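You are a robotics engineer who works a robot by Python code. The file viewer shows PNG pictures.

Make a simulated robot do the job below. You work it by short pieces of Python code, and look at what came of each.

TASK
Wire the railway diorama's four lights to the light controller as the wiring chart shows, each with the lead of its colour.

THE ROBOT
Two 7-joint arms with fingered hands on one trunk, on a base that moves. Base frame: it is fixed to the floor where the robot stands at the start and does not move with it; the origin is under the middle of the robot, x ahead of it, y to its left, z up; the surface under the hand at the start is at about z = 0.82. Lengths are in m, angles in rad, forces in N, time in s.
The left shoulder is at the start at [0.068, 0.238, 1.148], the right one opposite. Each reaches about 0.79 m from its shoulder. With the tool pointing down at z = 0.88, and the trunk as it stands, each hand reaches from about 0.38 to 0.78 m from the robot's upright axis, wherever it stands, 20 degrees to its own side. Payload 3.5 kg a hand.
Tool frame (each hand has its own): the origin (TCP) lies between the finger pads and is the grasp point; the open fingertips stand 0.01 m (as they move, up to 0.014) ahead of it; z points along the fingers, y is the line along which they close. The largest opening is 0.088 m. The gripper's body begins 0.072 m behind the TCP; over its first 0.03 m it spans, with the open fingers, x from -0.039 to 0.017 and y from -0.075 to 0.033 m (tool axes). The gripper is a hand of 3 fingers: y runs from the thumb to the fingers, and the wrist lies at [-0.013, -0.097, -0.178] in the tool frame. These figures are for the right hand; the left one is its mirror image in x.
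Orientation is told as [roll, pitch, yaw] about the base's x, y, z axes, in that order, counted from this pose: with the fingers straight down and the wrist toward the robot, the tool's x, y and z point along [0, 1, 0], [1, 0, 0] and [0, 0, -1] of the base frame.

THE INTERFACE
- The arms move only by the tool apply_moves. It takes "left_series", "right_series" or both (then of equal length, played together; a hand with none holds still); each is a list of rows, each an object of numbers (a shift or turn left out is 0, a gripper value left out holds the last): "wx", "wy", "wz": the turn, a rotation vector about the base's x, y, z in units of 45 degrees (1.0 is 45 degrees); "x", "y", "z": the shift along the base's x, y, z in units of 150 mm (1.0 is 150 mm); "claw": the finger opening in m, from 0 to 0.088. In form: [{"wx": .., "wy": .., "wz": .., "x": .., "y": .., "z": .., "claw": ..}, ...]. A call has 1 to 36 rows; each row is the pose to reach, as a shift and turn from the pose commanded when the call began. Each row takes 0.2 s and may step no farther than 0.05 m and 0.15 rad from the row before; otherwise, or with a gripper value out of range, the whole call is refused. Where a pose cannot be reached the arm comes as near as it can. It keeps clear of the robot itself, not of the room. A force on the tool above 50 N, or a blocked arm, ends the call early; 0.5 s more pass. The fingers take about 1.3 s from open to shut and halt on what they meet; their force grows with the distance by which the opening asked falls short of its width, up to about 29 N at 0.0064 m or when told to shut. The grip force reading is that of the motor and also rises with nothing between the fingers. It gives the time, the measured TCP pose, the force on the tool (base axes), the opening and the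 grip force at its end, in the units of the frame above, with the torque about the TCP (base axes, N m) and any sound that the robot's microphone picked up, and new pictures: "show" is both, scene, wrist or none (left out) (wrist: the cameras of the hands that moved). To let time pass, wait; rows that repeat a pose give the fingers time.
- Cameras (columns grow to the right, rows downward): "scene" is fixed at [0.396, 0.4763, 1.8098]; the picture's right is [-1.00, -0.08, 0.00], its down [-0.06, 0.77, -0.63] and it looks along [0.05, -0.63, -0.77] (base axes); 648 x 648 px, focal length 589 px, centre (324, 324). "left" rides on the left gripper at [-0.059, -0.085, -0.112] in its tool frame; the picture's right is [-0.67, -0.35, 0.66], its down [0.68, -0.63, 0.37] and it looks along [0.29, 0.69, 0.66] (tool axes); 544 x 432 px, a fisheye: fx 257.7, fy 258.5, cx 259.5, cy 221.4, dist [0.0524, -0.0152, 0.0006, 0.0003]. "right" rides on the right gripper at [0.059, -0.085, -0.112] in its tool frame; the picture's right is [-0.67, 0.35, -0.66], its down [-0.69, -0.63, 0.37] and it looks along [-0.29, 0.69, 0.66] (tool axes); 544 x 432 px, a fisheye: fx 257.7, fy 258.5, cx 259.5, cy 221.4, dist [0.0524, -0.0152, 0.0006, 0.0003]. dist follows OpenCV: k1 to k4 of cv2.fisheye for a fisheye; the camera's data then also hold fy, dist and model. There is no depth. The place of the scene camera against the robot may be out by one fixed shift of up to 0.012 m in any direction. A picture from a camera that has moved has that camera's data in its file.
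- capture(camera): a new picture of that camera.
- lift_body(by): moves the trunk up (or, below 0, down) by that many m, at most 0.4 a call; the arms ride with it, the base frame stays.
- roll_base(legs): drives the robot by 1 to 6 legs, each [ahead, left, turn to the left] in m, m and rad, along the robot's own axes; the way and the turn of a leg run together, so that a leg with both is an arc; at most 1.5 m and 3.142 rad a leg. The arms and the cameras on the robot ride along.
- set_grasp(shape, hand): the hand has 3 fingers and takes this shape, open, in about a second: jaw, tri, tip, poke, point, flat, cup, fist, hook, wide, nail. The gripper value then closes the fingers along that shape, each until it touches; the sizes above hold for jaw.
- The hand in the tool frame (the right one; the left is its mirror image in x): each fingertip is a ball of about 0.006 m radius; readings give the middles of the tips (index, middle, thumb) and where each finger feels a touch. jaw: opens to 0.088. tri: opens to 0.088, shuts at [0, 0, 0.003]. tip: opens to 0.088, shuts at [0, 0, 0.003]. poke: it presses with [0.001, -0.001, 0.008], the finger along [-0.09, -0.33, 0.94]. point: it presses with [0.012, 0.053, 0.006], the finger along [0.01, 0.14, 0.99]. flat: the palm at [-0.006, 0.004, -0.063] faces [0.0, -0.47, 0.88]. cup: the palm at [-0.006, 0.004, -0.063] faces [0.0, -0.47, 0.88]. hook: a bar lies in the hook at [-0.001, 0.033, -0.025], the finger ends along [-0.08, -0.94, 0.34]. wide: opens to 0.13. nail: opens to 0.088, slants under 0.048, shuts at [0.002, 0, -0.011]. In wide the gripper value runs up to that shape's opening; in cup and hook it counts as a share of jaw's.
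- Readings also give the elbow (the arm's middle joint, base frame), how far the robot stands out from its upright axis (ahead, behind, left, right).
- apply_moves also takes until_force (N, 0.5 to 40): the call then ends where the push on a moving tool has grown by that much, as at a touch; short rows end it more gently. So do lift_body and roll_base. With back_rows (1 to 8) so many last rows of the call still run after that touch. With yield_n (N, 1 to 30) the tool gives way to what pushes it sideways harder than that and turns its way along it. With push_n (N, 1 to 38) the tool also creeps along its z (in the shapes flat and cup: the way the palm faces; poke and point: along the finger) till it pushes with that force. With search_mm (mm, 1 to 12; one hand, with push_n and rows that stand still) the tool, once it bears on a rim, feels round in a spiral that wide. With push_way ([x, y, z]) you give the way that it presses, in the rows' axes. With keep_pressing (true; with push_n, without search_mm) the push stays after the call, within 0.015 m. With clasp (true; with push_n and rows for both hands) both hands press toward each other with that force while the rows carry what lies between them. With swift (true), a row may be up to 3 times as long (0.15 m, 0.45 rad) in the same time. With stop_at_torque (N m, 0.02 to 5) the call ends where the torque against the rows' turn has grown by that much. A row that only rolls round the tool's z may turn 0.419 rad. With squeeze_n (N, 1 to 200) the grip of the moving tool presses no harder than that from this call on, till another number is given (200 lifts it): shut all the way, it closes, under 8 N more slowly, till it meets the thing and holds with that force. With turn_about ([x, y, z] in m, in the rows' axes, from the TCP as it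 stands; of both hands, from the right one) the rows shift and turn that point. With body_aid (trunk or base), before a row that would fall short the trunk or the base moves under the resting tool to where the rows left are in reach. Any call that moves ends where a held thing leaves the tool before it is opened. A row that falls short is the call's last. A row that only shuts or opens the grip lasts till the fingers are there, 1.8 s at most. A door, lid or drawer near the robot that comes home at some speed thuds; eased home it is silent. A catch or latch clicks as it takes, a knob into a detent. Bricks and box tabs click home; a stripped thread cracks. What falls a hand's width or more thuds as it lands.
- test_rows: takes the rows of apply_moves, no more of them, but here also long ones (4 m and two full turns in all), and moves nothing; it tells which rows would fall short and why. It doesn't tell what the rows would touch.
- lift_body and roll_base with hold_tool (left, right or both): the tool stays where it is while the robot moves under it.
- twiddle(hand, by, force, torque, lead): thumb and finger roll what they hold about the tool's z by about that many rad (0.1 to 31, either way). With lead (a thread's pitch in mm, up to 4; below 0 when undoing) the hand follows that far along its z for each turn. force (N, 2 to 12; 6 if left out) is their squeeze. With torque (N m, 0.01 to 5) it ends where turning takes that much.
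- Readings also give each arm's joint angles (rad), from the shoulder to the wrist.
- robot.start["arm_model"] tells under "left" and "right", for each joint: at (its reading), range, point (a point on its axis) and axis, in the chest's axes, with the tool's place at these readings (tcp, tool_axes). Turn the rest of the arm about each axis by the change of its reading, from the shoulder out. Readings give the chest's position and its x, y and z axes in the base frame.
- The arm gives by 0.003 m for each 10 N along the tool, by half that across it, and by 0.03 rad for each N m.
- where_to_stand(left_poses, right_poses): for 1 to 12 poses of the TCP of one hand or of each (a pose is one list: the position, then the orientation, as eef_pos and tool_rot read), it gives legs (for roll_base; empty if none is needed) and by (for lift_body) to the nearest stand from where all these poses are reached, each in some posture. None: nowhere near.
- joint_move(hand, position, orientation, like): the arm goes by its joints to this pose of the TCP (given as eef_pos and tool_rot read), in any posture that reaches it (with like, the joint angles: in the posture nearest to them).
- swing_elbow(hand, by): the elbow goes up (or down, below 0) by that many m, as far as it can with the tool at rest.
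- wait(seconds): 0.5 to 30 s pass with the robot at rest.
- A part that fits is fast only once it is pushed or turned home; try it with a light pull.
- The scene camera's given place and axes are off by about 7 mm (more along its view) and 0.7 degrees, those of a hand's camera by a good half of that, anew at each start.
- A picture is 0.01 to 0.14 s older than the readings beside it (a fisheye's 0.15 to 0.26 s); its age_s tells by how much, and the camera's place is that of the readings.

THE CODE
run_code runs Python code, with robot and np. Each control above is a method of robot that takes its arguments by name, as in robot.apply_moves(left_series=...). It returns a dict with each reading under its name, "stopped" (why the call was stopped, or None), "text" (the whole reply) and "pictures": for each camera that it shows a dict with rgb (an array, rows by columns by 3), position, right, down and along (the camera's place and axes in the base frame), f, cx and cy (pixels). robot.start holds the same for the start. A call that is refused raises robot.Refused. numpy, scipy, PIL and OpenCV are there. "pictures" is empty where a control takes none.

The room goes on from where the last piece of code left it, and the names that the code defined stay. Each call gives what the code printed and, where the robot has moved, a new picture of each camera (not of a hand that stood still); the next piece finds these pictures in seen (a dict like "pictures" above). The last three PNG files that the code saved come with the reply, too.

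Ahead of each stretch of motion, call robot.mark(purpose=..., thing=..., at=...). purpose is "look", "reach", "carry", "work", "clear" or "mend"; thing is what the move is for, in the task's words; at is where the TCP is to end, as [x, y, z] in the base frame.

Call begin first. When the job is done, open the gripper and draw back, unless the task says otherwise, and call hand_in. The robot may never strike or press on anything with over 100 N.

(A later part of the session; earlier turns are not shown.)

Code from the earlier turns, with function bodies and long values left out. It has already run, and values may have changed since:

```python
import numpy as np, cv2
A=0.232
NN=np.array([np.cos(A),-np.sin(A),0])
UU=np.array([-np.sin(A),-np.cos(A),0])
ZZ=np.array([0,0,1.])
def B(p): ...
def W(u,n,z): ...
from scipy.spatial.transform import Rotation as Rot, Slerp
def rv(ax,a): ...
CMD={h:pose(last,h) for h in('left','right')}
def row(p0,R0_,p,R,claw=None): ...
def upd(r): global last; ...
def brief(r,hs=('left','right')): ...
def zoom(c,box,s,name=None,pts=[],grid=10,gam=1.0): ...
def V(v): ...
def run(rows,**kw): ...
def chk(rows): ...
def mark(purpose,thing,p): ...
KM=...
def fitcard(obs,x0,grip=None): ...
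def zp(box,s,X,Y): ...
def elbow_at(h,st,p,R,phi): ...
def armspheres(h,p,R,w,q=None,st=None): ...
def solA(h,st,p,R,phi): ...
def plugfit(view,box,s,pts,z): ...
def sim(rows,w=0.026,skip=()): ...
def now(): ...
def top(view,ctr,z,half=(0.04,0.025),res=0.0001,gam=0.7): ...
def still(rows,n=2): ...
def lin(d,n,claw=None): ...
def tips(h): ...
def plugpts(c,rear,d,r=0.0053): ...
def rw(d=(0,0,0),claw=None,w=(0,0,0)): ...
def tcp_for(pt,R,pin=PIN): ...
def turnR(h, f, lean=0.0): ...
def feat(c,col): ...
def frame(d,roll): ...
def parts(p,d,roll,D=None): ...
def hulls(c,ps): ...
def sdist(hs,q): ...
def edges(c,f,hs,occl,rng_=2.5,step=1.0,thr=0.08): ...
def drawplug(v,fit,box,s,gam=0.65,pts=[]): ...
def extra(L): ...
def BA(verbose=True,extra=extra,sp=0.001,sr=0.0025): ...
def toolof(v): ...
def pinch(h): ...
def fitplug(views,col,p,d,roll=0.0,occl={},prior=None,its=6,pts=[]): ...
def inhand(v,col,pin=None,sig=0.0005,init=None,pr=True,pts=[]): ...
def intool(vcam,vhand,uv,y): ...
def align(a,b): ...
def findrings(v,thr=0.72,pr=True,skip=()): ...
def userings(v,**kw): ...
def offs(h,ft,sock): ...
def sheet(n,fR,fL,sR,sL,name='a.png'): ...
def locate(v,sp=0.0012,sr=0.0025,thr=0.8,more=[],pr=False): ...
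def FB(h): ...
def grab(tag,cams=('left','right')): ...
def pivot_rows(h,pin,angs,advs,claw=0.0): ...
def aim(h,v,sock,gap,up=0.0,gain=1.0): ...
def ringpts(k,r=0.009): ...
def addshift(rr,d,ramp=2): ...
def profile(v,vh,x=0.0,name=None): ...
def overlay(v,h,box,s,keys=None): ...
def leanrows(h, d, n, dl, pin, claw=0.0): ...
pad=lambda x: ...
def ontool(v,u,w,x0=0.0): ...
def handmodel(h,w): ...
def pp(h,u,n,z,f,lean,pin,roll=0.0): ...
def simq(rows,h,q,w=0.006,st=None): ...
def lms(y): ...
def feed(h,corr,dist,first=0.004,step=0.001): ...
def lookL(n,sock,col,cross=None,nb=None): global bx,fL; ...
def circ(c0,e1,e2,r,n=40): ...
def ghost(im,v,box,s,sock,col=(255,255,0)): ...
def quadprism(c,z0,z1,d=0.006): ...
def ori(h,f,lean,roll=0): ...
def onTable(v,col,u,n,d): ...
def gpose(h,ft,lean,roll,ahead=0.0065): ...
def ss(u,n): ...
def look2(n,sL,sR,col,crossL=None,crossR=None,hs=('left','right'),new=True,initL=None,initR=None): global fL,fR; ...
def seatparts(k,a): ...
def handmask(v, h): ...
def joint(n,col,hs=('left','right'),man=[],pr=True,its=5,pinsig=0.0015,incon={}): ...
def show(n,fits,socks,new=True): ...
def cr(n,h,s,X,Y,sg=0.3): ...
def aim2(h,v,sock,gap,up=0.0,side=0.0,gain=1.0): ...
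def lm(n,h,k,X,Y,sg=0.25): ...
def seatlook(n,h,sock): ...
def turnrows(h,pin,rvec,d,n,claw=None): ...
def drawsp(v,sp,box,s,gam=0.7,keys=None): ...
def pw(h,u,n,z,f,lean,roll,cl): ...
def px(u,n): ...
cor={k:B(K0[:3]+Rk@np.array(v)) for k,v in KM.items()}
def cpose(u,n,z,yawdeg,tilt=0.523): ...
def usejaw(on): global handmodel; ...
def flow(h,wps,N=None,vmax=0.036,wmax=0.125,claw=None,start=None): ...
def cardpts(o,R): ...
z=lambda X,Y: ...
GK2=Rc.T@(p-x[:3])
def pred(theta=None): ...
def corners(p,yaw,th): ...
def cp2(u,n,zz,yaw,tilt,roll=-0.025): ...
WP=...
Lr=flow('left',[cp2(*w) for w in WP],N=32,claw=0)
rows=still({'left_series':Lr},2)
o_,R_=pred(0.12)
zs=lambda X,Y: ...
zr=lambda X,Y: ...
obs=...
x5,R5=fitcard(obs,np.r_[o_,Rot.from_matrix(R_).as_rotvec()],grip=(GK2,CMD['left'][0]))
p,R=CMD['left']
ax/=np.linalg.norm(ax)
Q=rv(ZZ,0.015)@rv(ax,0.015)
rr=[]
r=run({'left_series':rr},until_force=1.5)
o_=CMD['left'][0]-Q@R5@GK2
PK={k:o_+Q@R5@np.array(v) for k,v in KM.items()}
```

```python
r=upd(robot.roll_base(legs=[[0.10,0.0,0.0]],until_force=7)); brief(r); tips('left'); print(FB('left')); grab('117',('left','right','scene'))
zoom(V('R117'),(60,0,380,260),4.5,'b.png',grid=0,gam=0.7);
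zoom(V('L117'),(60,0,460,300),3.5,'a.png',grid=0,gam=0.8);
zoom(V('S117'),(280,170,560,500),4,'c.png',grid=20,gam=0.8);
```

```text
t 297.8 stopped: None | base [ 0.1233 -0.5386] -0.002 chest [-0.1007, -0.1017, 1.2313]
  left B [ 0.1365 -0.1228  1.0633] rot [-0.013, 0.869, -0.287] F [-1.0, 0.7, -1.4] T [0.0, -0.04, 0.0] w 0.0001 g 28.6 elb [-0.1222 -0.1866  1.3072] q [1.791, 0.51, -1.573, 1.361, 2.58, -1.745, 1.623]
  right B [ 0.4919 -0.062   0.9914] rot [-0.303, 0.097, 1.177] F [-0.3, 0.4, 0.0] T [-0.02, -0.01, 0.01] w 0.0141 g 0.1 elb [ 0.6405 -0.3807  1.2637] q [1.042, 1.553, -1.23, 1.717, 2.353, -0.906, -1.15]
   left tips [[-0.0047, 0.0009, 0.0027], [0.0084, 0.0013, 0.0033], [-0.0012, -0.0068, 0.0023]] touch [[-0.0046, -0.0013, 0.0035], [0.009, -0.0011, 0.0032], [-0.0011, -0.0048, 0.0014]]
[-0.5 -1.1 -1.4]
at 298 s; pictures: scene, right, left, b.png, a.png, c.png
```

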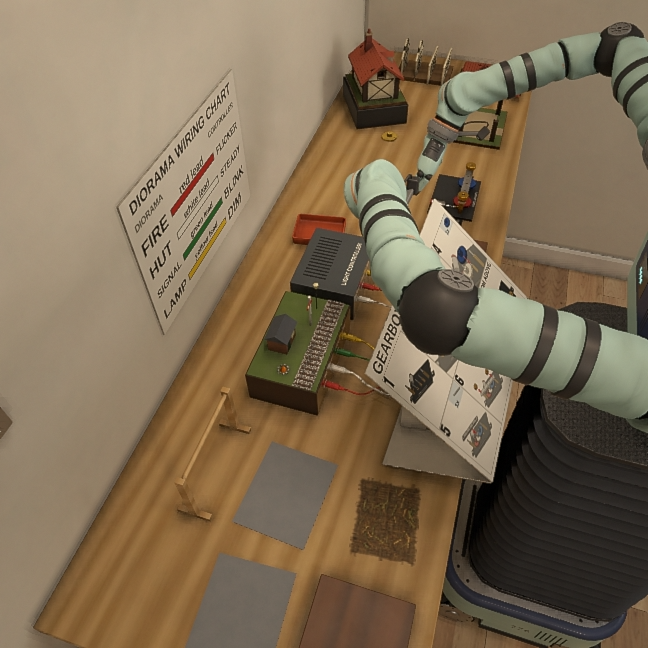

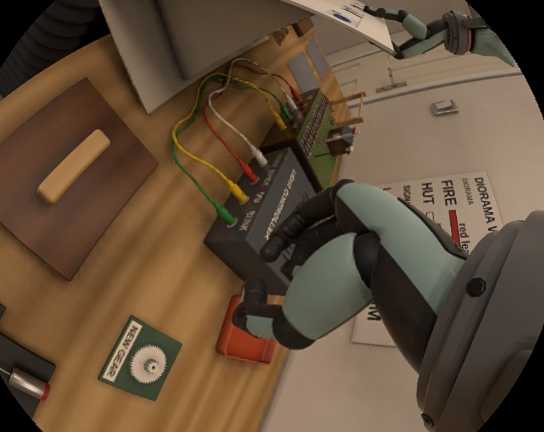

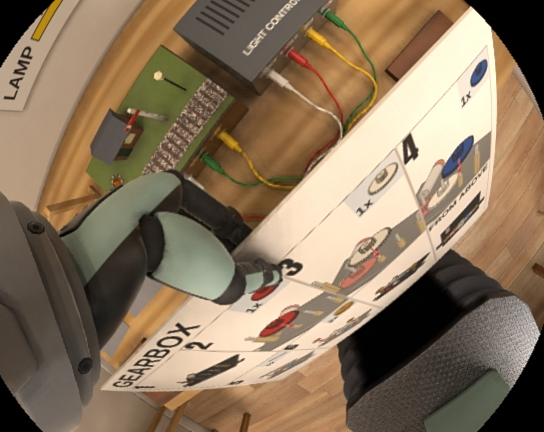

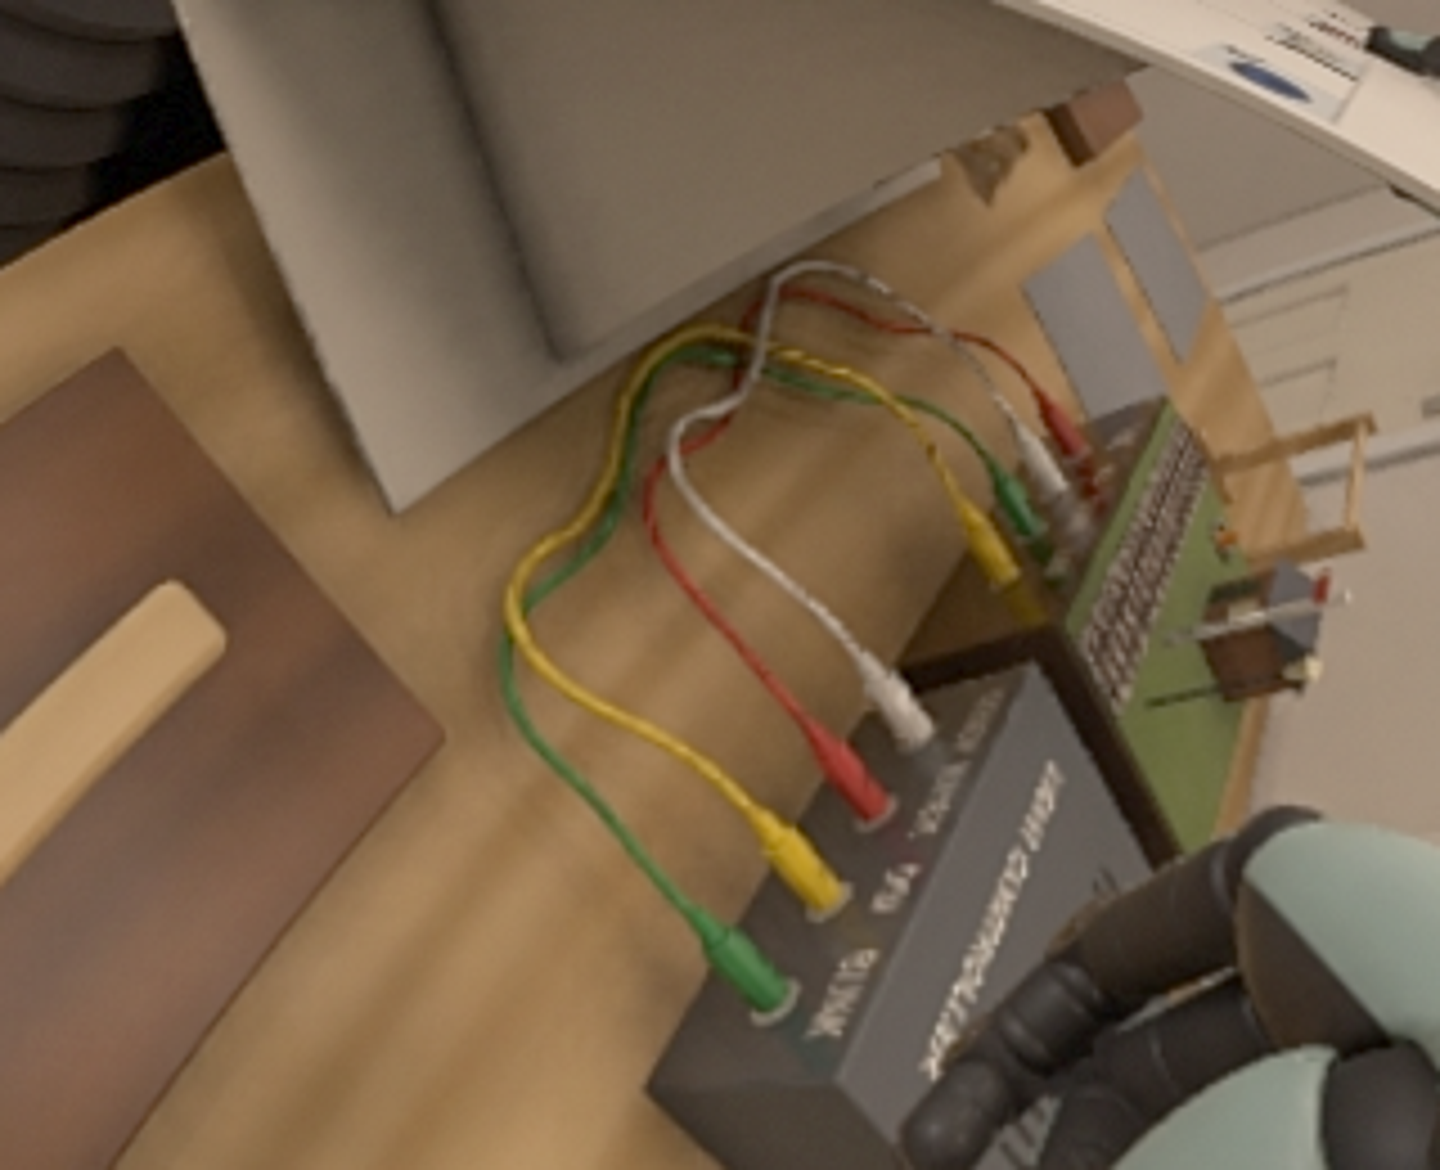

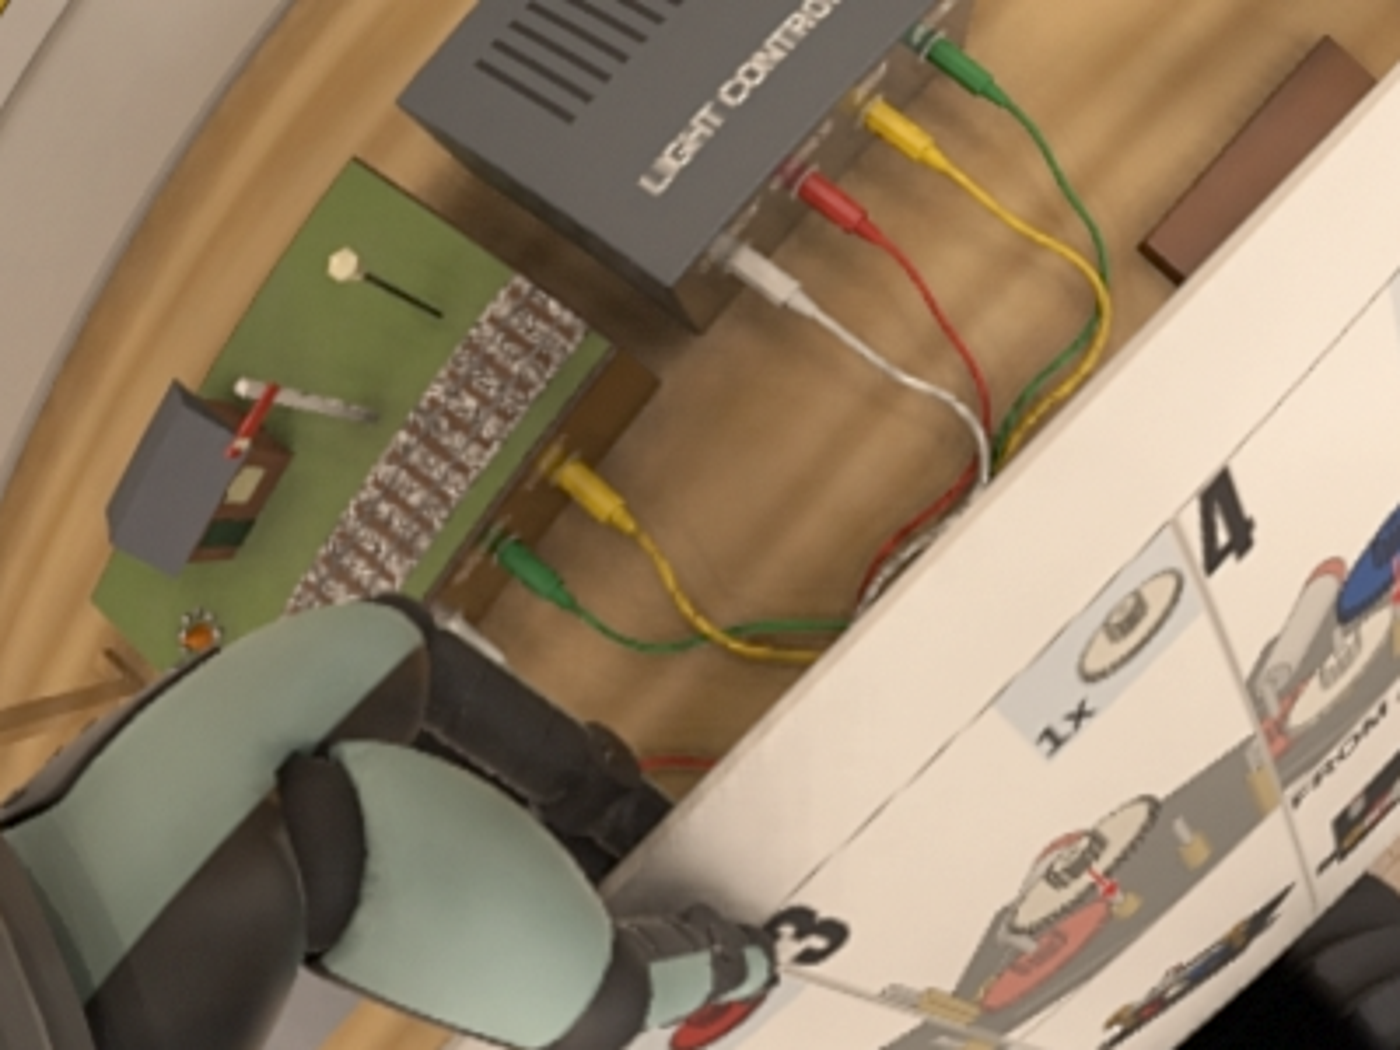

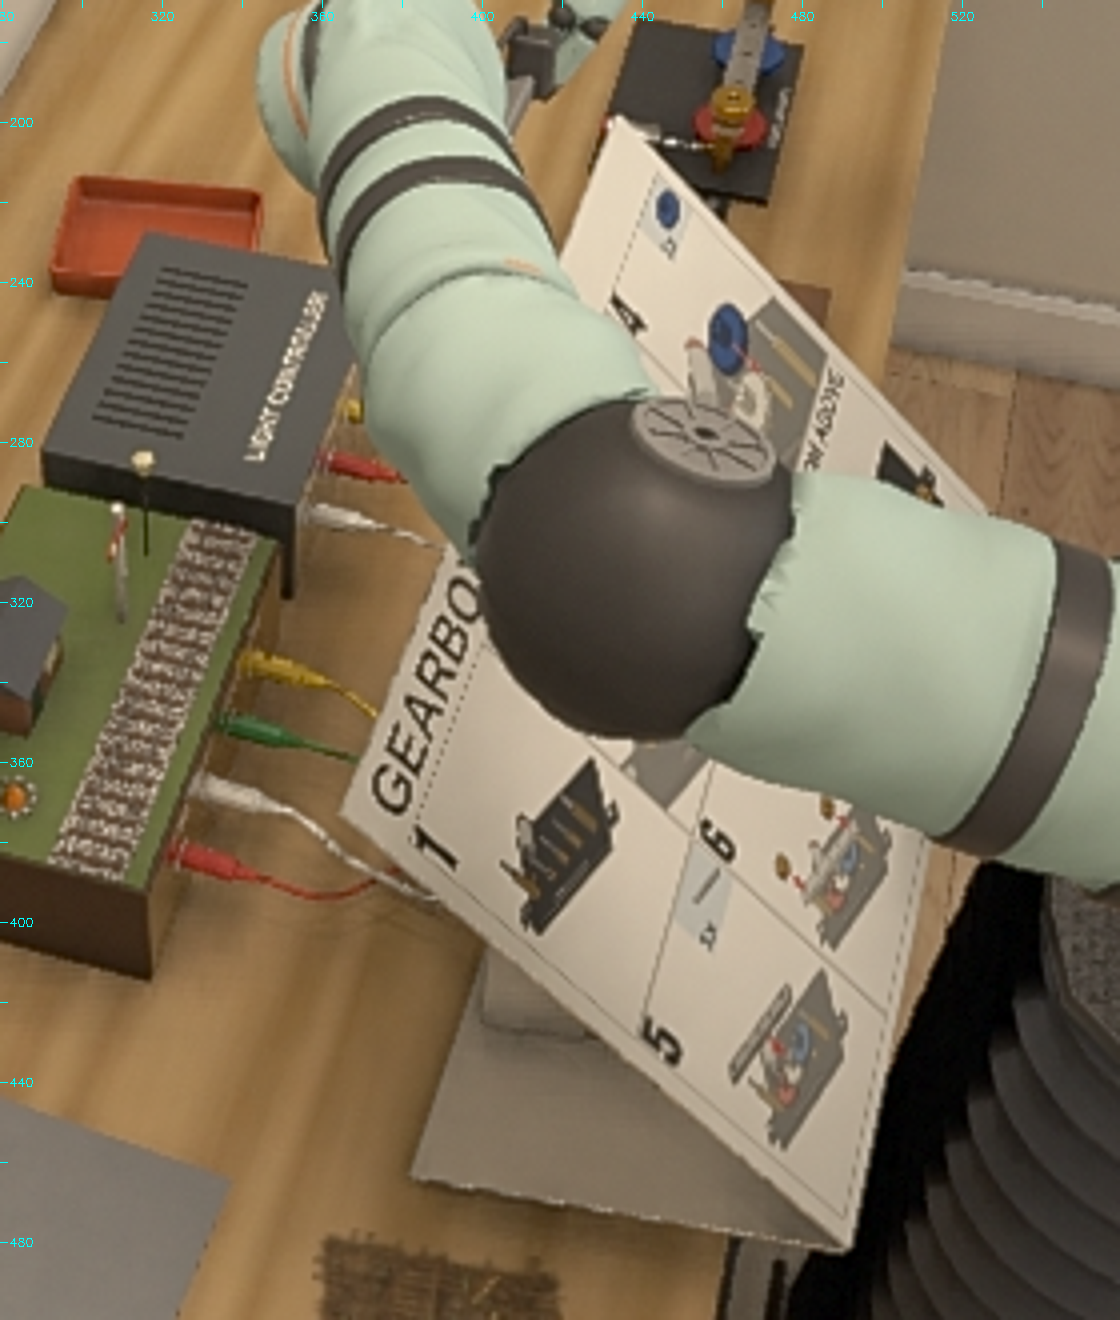

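```python
zs=lambda X,Y:zp((280,170),4,X,Y); zr=lambda X,Y:zp((60,0),4.5,X,Y)
obs=[('S117','BL',*zs(411,1175)),('S117','FL',*zs(848,1251)),('S117','TL',*zs(343,808)),('S117','TR',*zs(619,116)),('R117','BR',*zr(396,513)),('R117','BL',*zr(941,173)),('L117','TL',100.5,389.5)]
x7,R7=fitcard(obs,np.r_[x5[:3]+0.05*NN,Rot.from_matrix(R5@rv([0,1,0],0.15)).as_rotvec()],grip=(GK2,CMD['left'][0]))
print('in-hand grip pt',R7.T@(CMD['left'][0]-x7[:3])); print(cor)
```

```text
res [ 1.2  0.2  1.1  0.1  0.1  1.   0.7  0.3  0.7  0.8  1.8  0.9 -0.9 -1.2 -2.1 -0.4  0.4] rpy [ 0.0057  0.3228 -0.0471]
FL [-0.0841 -0.3196  0.8845]
FR [ 0.3354 -0.3401  0.8823]
BL [-0.0756 -0.1393  0.8252]
BR [ 0.3439 -0.1598  0.8229]
TL [-0.072  -0.0948  1.0845]
TR [ 0.3475 -0.1154  1.0822]
in-hand grip pt [0.1395 0.0003 0.2384]
{'FL': array([-0.077 , -0.1857,  0.8256]), 'FR': array([ 0.3419, -0.2161,  0.8242]), 'BL': array([-0.0632,  0.0038,  0.8265]), 'BR': array([ 0.3557, -0.0266,  0.8251]), 'TL': array([-0.0653, -0.036 ,  1.0865]), 'TR': array([ 0.3536, -0.0665,  1.0852])}
at 298 s; pictures: none, as the robot has not moved
```

```python
p,R=CMD['left']; ax=R7[:,1].copy(); ax[2]=0; ax/=np.linalg.norm(ax); rr=[]; N=14
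for i in range(1,N+1):
    f=i/N; Q=rv(ZZ,-0.012*f)@rv(ax,-0.06*f)
    rr.append(row(p,R,p+0.0019*min(1,i/3)*ZZ+0.062*f*NN+0.002*f*UU,Q@R,0.0))
rows={'left_series':rr}; assert chk(rows); sim(rows,0.003,skip=('card',))
r=run(rows,until_force=6); tips('left'); print(FB('left')); grab('118',('left','right','scene'))
zoom(V('R118'),(60,0,380,260),4.5,'b.png',grid=0,gam=0.7);
zoom(V('L118'),(60,0,460,300),3.5,'a.png',grid=0,gam=0.8);
zoom(V('S118'),(280,170,560,500),4,'c.png',grid=20,gam=0.8);
```

```text
14 rows: ['every row is in reach']
left q [ 1.77  0.39 -1.56  1.01  2.57 -1.84  1.46] err 0.0000 elb [-0.087 -0.186  1.292] path fing/signal 109 end fing/signal 109 palm/signal 113 fing/lamp 118
t 301.1 stopped: None | base [ 0.1233 -0.5387] -0.002 chest [-0.1006, -0.1014, 1.2303]
  left B [ 0.1392 -0.0615  1.0657] rot [-0.016, 0.809, -0.3] F [-2.3, 0.7, -1.4] T [0.04, -0.01, 0.03] w 0.0001 g 28.8 elb [-0.088  -0.1856  1.2915] q [1.778, 0.394, -1.555, 1.037, 2.567, -1.834, 1.471]
  >> left joints allow a turn about the tool's z of: [1.396, -0.698]
   left tips [[-0.0045, 0.002, 0.0034], [0.0074, 0.0024, 0.004], [-0.0012, -0.0068, 0.0023]] touch [[-0.006, -0.0008, 0.0027], [0.0069, -0.001, 0.0029], [-0.0011, -0.0037, 0.0021]]
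[-0.2 -2.4 -1.4]
at 301 s; pictures: scene, left, b.png, a.png, c.png
```

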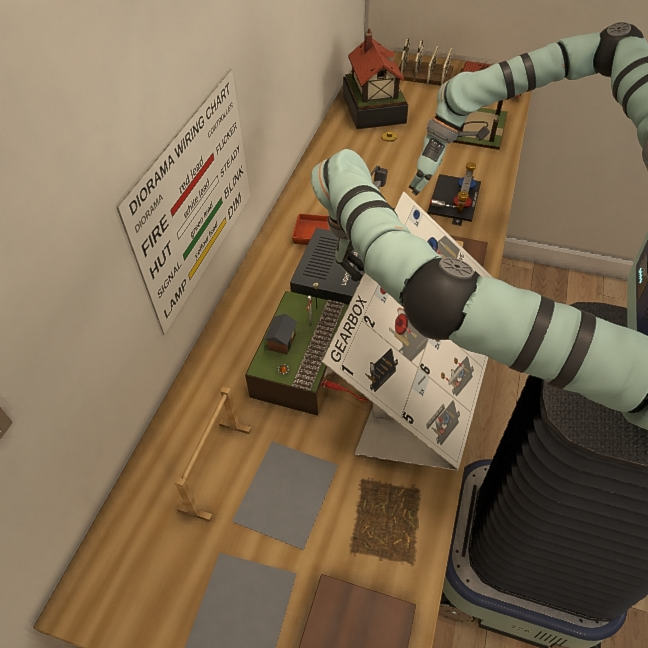

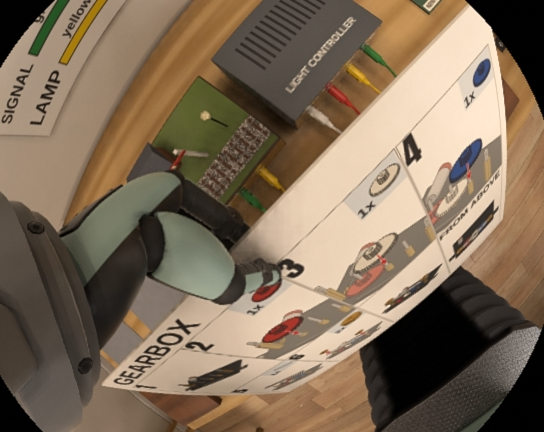

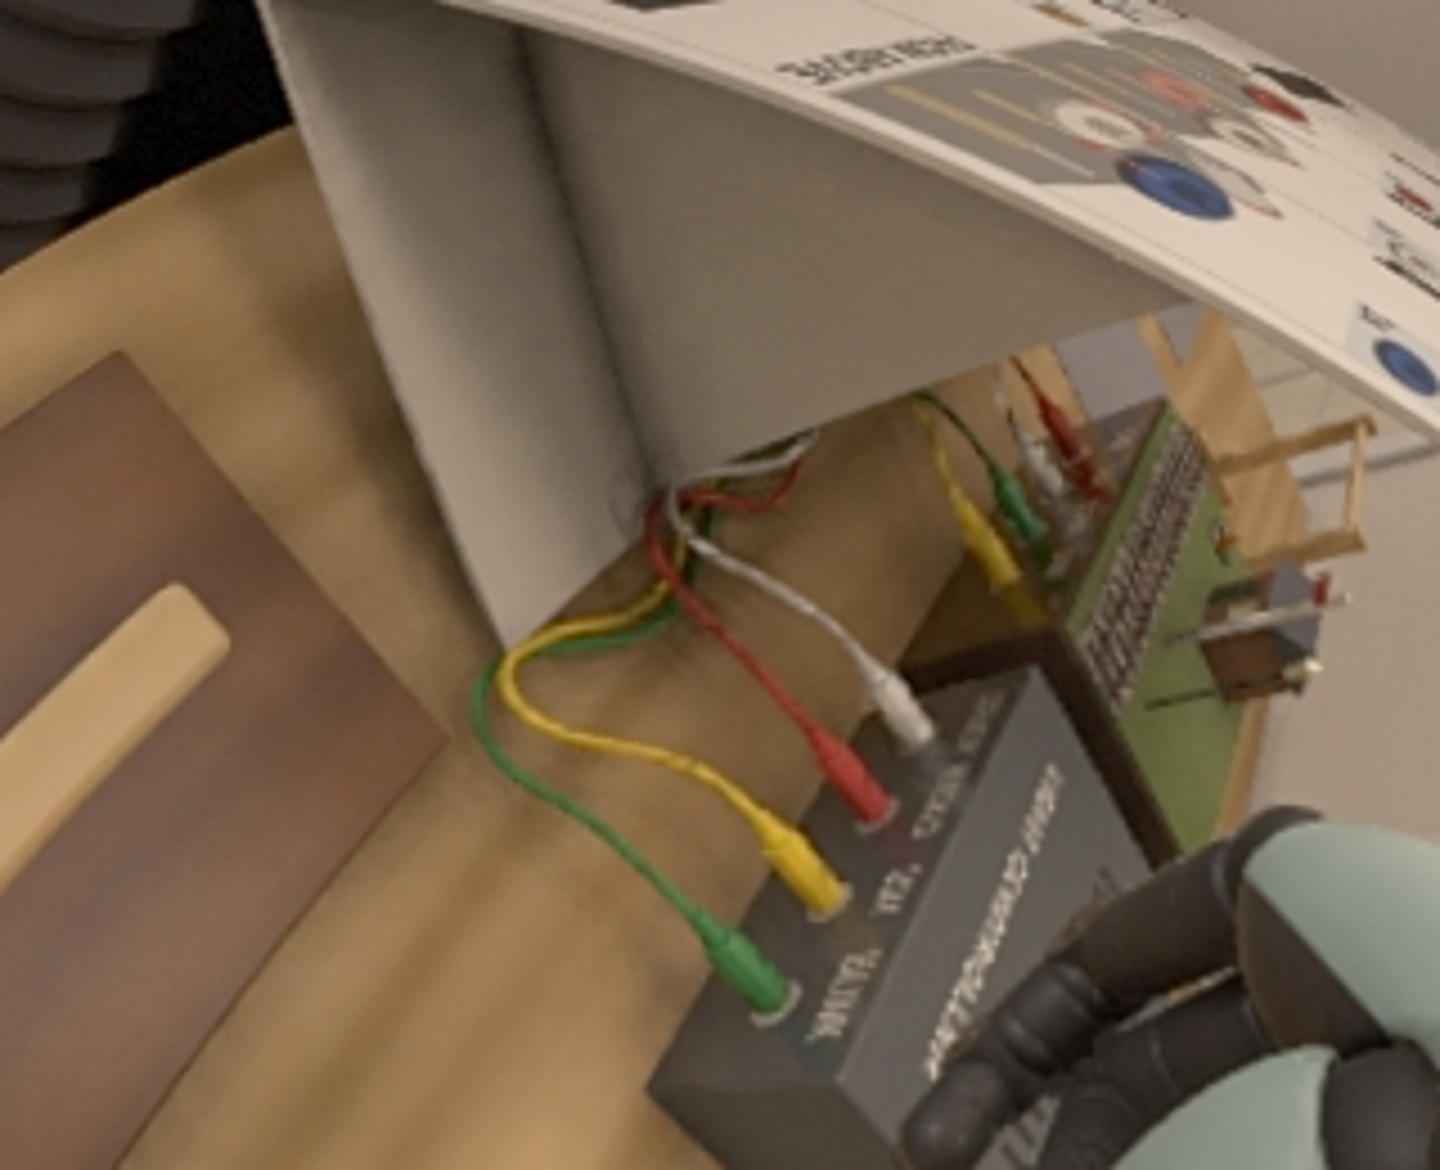

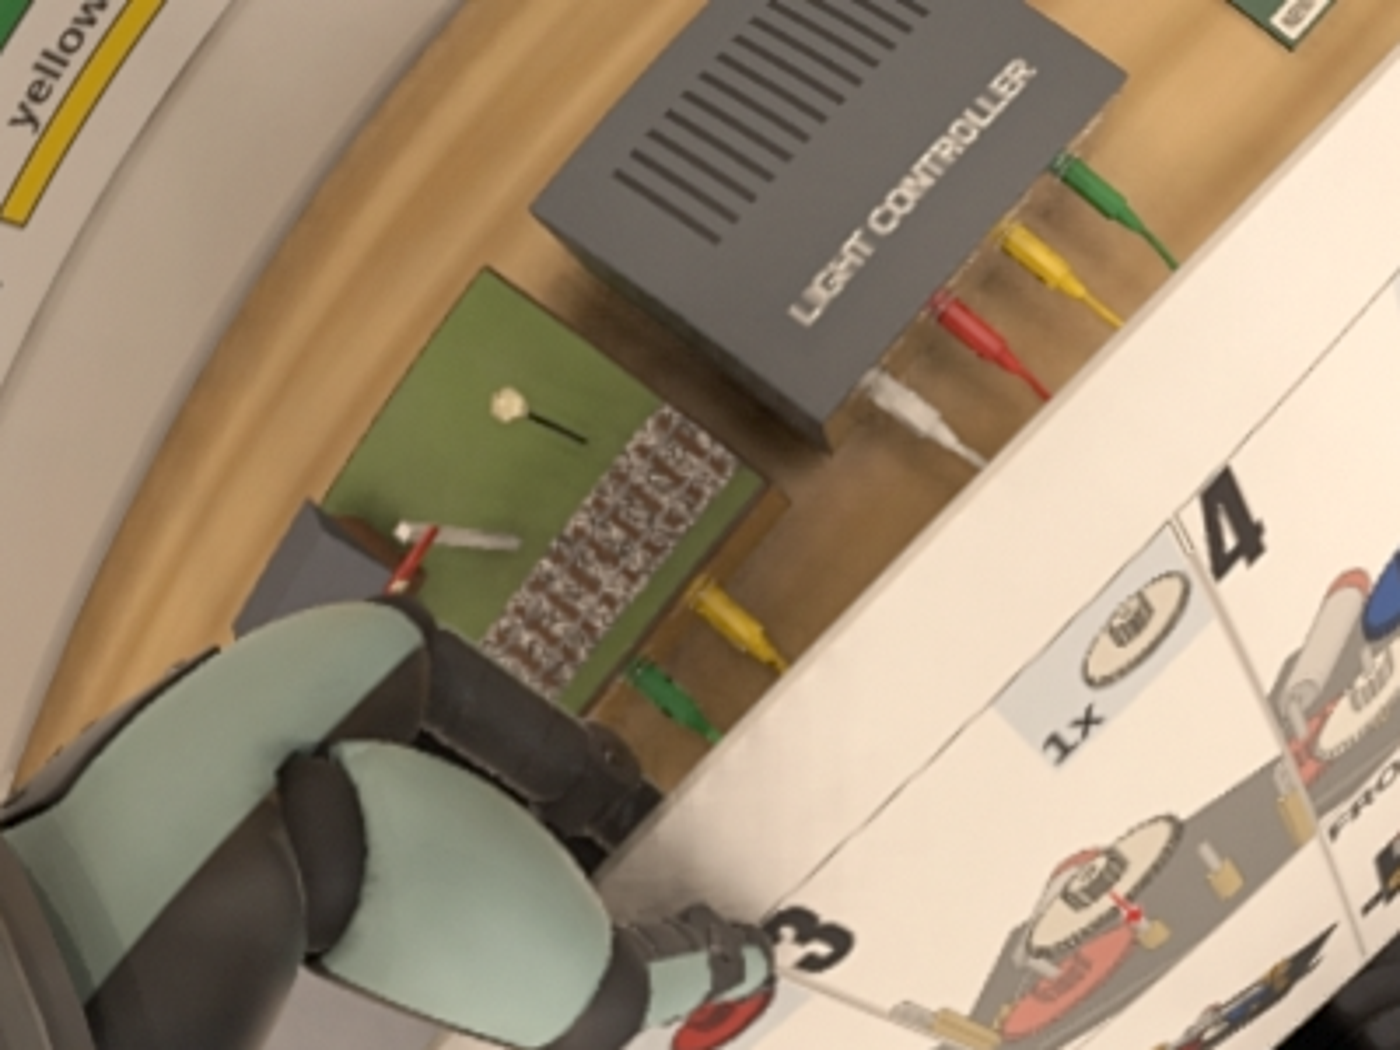

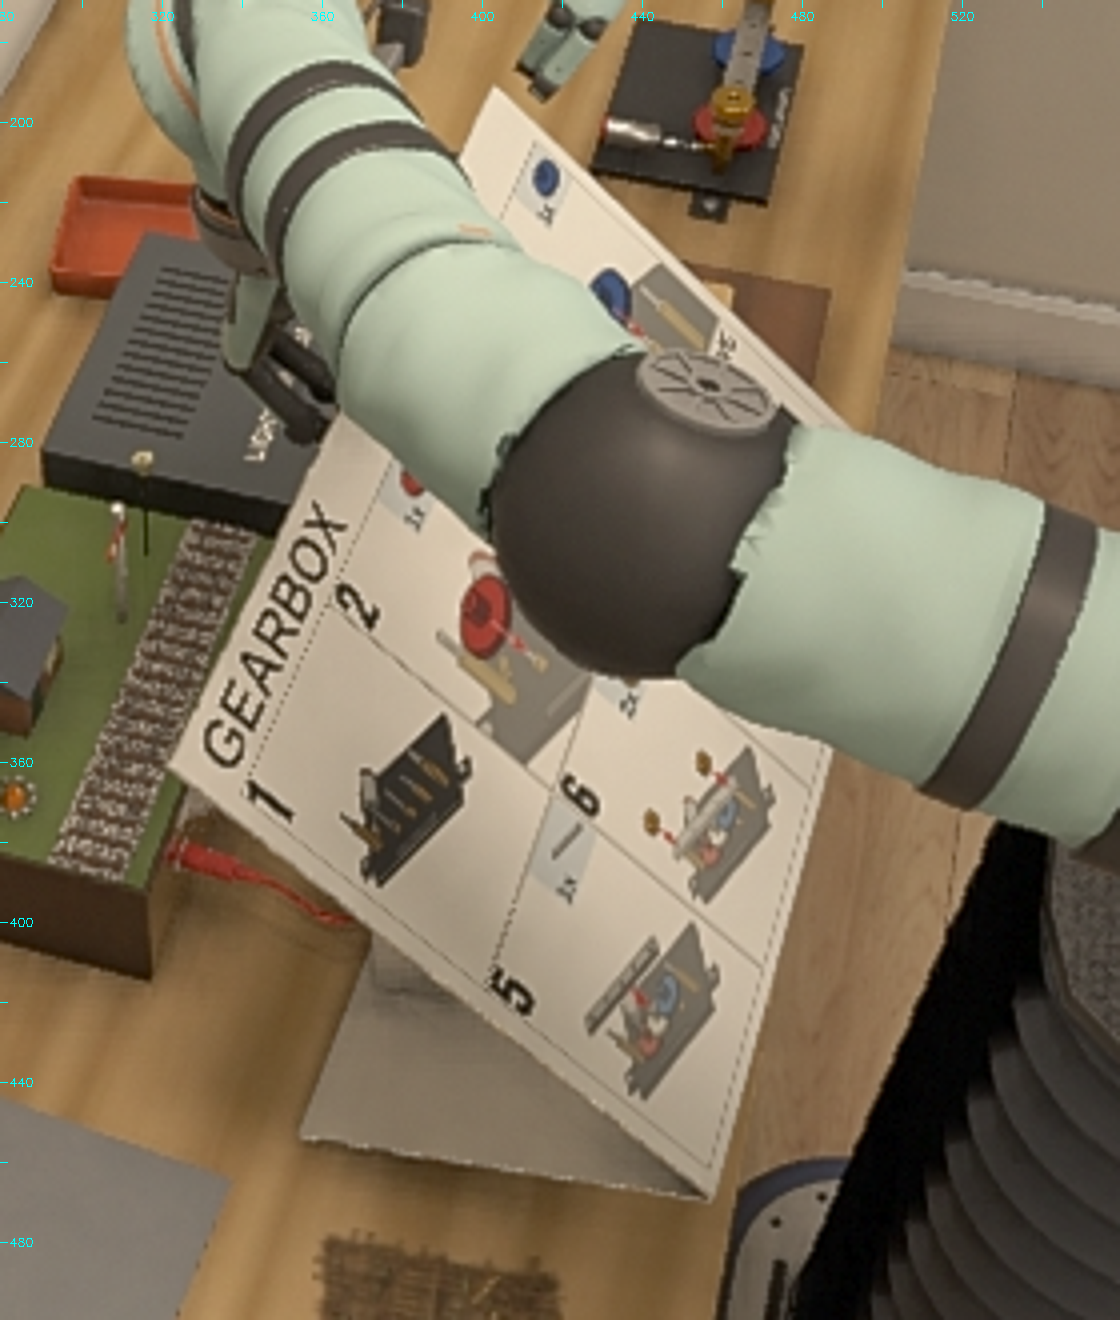

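```python
obs=[('S118','BL',*zs(300,1135)),('S118','FL',*zs(710,1201)),('S118','TL',*zs(170,762)),('S118','TR',*zs(495,86)),('R118','BR',*zr(507,652)),('L118','TL',102.5,385.5)]
x8,R8=fitcard(obs,np.r_[x7[:3]+0.06*NN,x7[3:]],grip=(np.array([0.139,0,0.2384]),CMD['left'][0]))
print('in-hand grip pt',R8.T@(CMD['left'][0]-x8[:3]))
PK={k:x8[:3]+R8@np.array(v) for k,v in KM.items()}
zoom(V('R118'),(150,70,310,200),9,'b.png',grid=0,gam=0.6,pts=[PK['BR']*(1-t)+PK['BL']*t for t in np.linspace(0,1,9)]);
zoom(V('S118'),(310,360,410,460),11,'c.png',grid=20,gam=0.6);
r=robot.capture(camera='left'); print(r['text'])
```

```text
res [-0.3 -0.4  0.9 -0.1  1.1  1.1  0.8  0.1  0.   0.4 -1.5 -0.4  0.  -0.1 -0.6] rpy [-0.0064  0.3617 -0.0637]
FL [-0.0824 -0.2619  0.8913]
FR [ 0.3368 -0.2877  0.8938]
BL [-0.0711 -0.0842  0.825 ]
BR [ 0.3481 -0.11    0.8275]
TL [-0.0693 -0.0296  1.0823]
TR [ 0.3499 -0.0554  1.0848]
in-hand grip pt [0.1385 0.0001 0.2395]
taken
at 301 s; pictures: b.png, c.png
```

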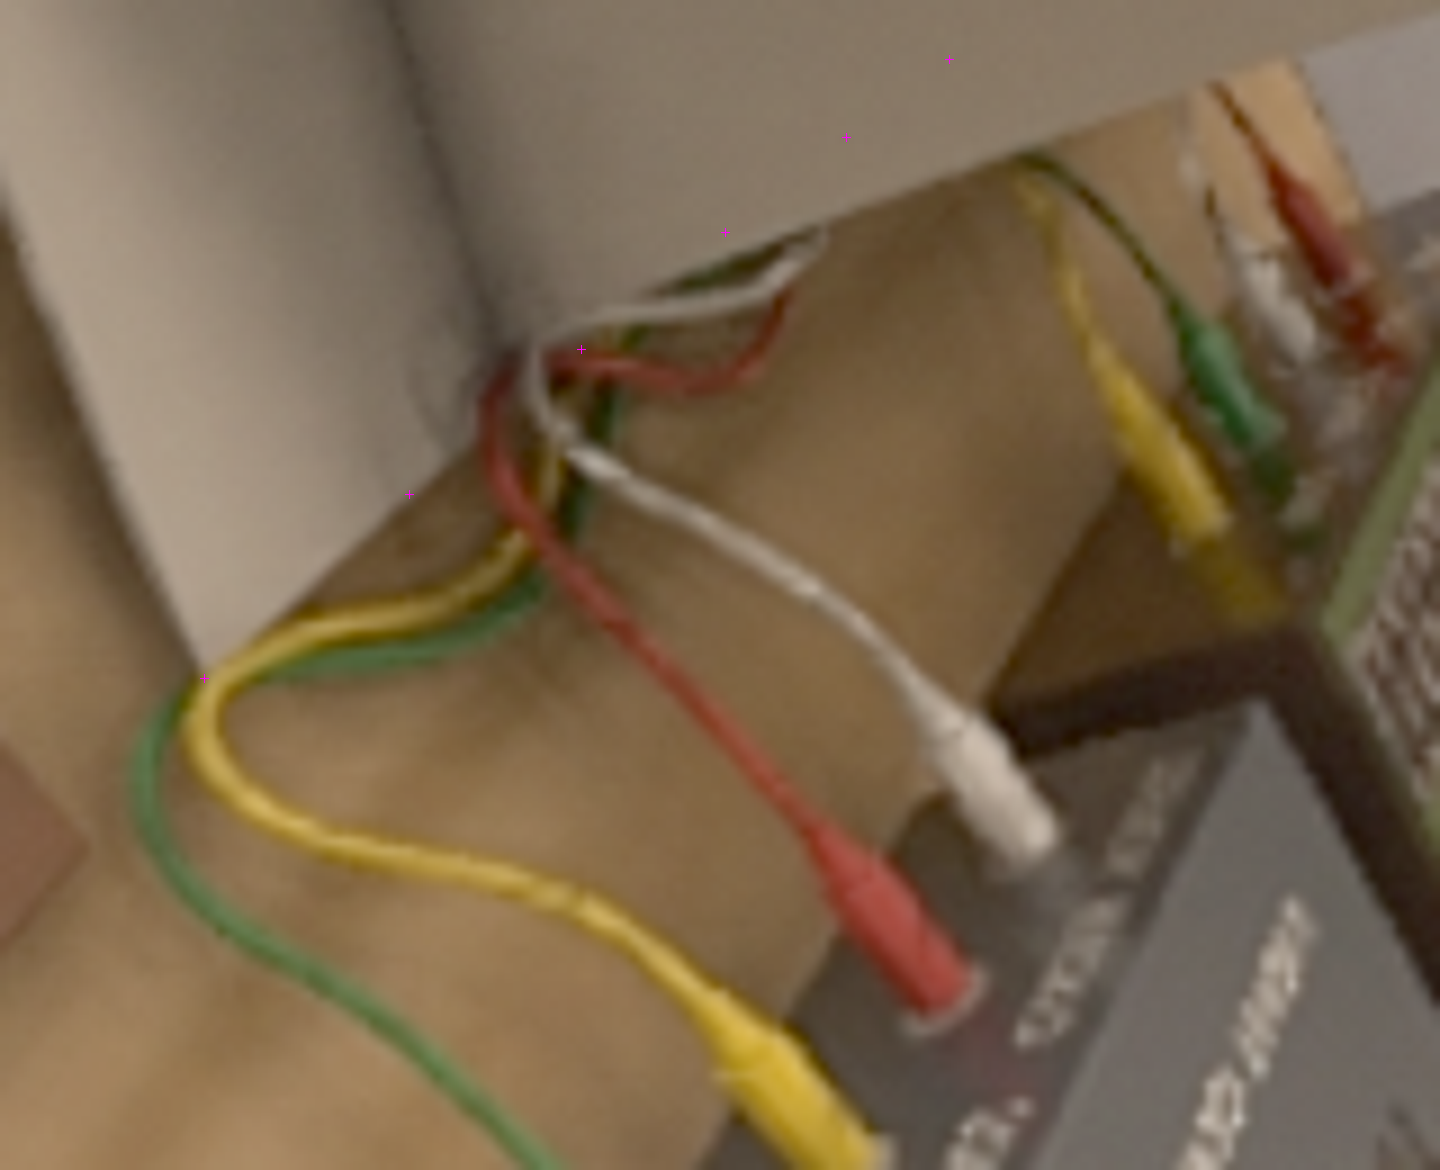

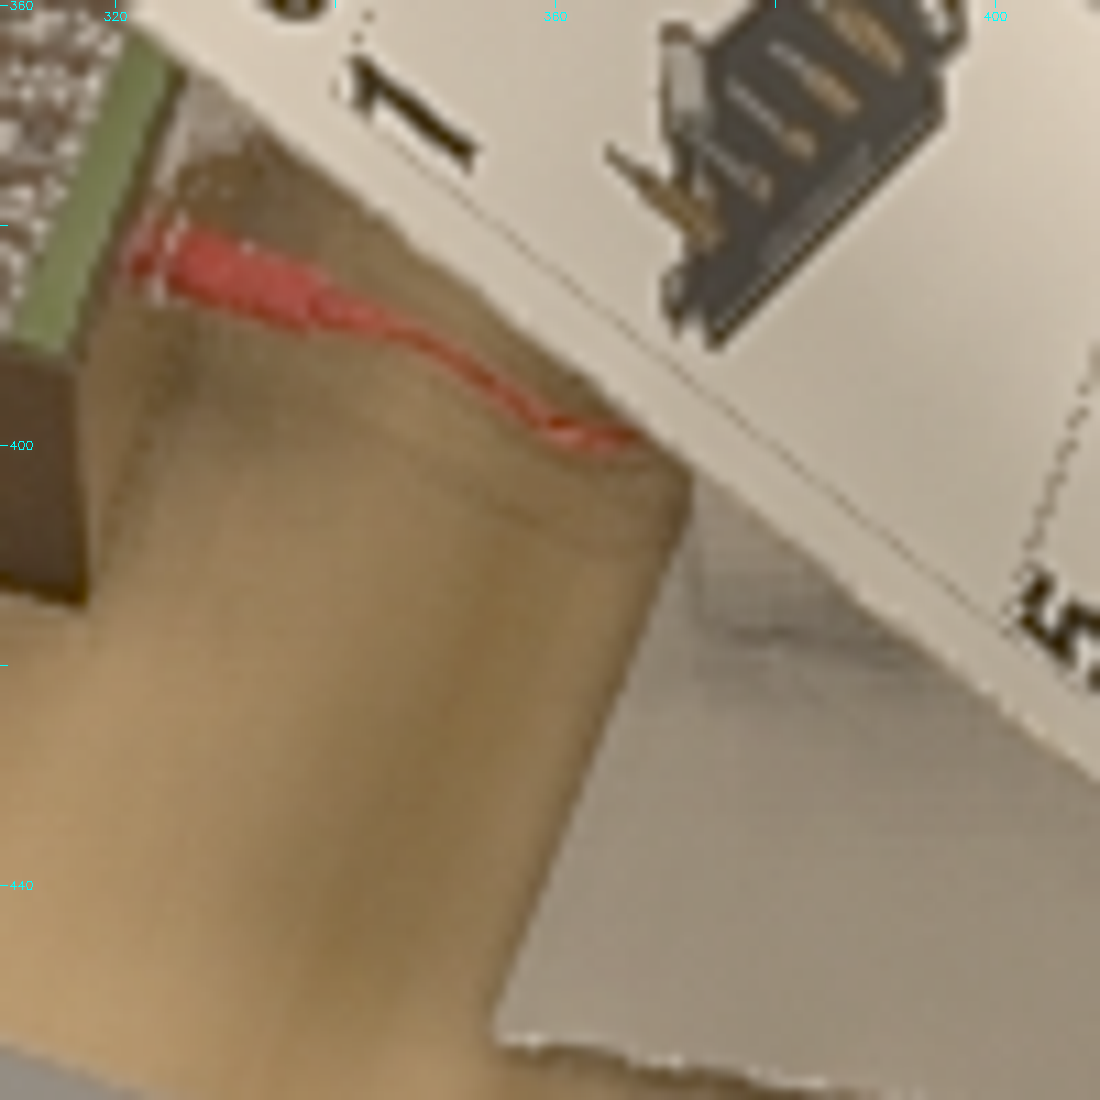

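```python
rr=[rw(ZZ*0.004*f-NN*0.005*f,0.0) for f in np.arange(1,9)/8]
rows=still({'left_series':rr},2)
r=run(rows); tips('left'); print(FB('left'),r.get('left_mean force')); grab('119',('left','right','scene'))
zoom(V('R119'),(60,0,380,260),4.5,'b.png',grid=0,gam=0.7);
zoom(V('L119'),(60,0,460,300),3.5,'a.png',grid=0,gam=0.8);
zoom(V('S119'),(280,170,560,500),4,'c.png',grid=20,gam=0.8);
```

```text
t 303.1 stopped: None | base [ 0.1233 -0.5387] -0.002 chest [-0.1005, -0.1014, 1.2303]
  left B [ 0.1393 -0.0659  1.0694] rot [-0.015, 0.805, -0.301] F [-1.1, 0.1, -2.3] T [-0.01, -0.04, -0.01] w 0.0001 g 28.9 elb [-0.096  -0.1872  1.2976] q [1.787, 0.414, -1.553, 1.075, 2.569, -1.831, 1.491]
  >> left joints allow a turn about the tool's z of: [1.571, -0.698]
   left tips [[-0.0045, 0.002, 0.0034], [0.0088, 0.0034, 0.003], [-0.0005, -0.0072, 0.0021]] touch [[-0.0054, -0.0009, 0.0031], [0.0074, 0.0001, 0.0028], [0.0002, -0.0037, 0.0021]]
[ 0.2 -1.1 -2.3] [-1.03, 0.27, -2.9]
at 303 s; pictures: scene, left, b.png, a.png, c.png
```

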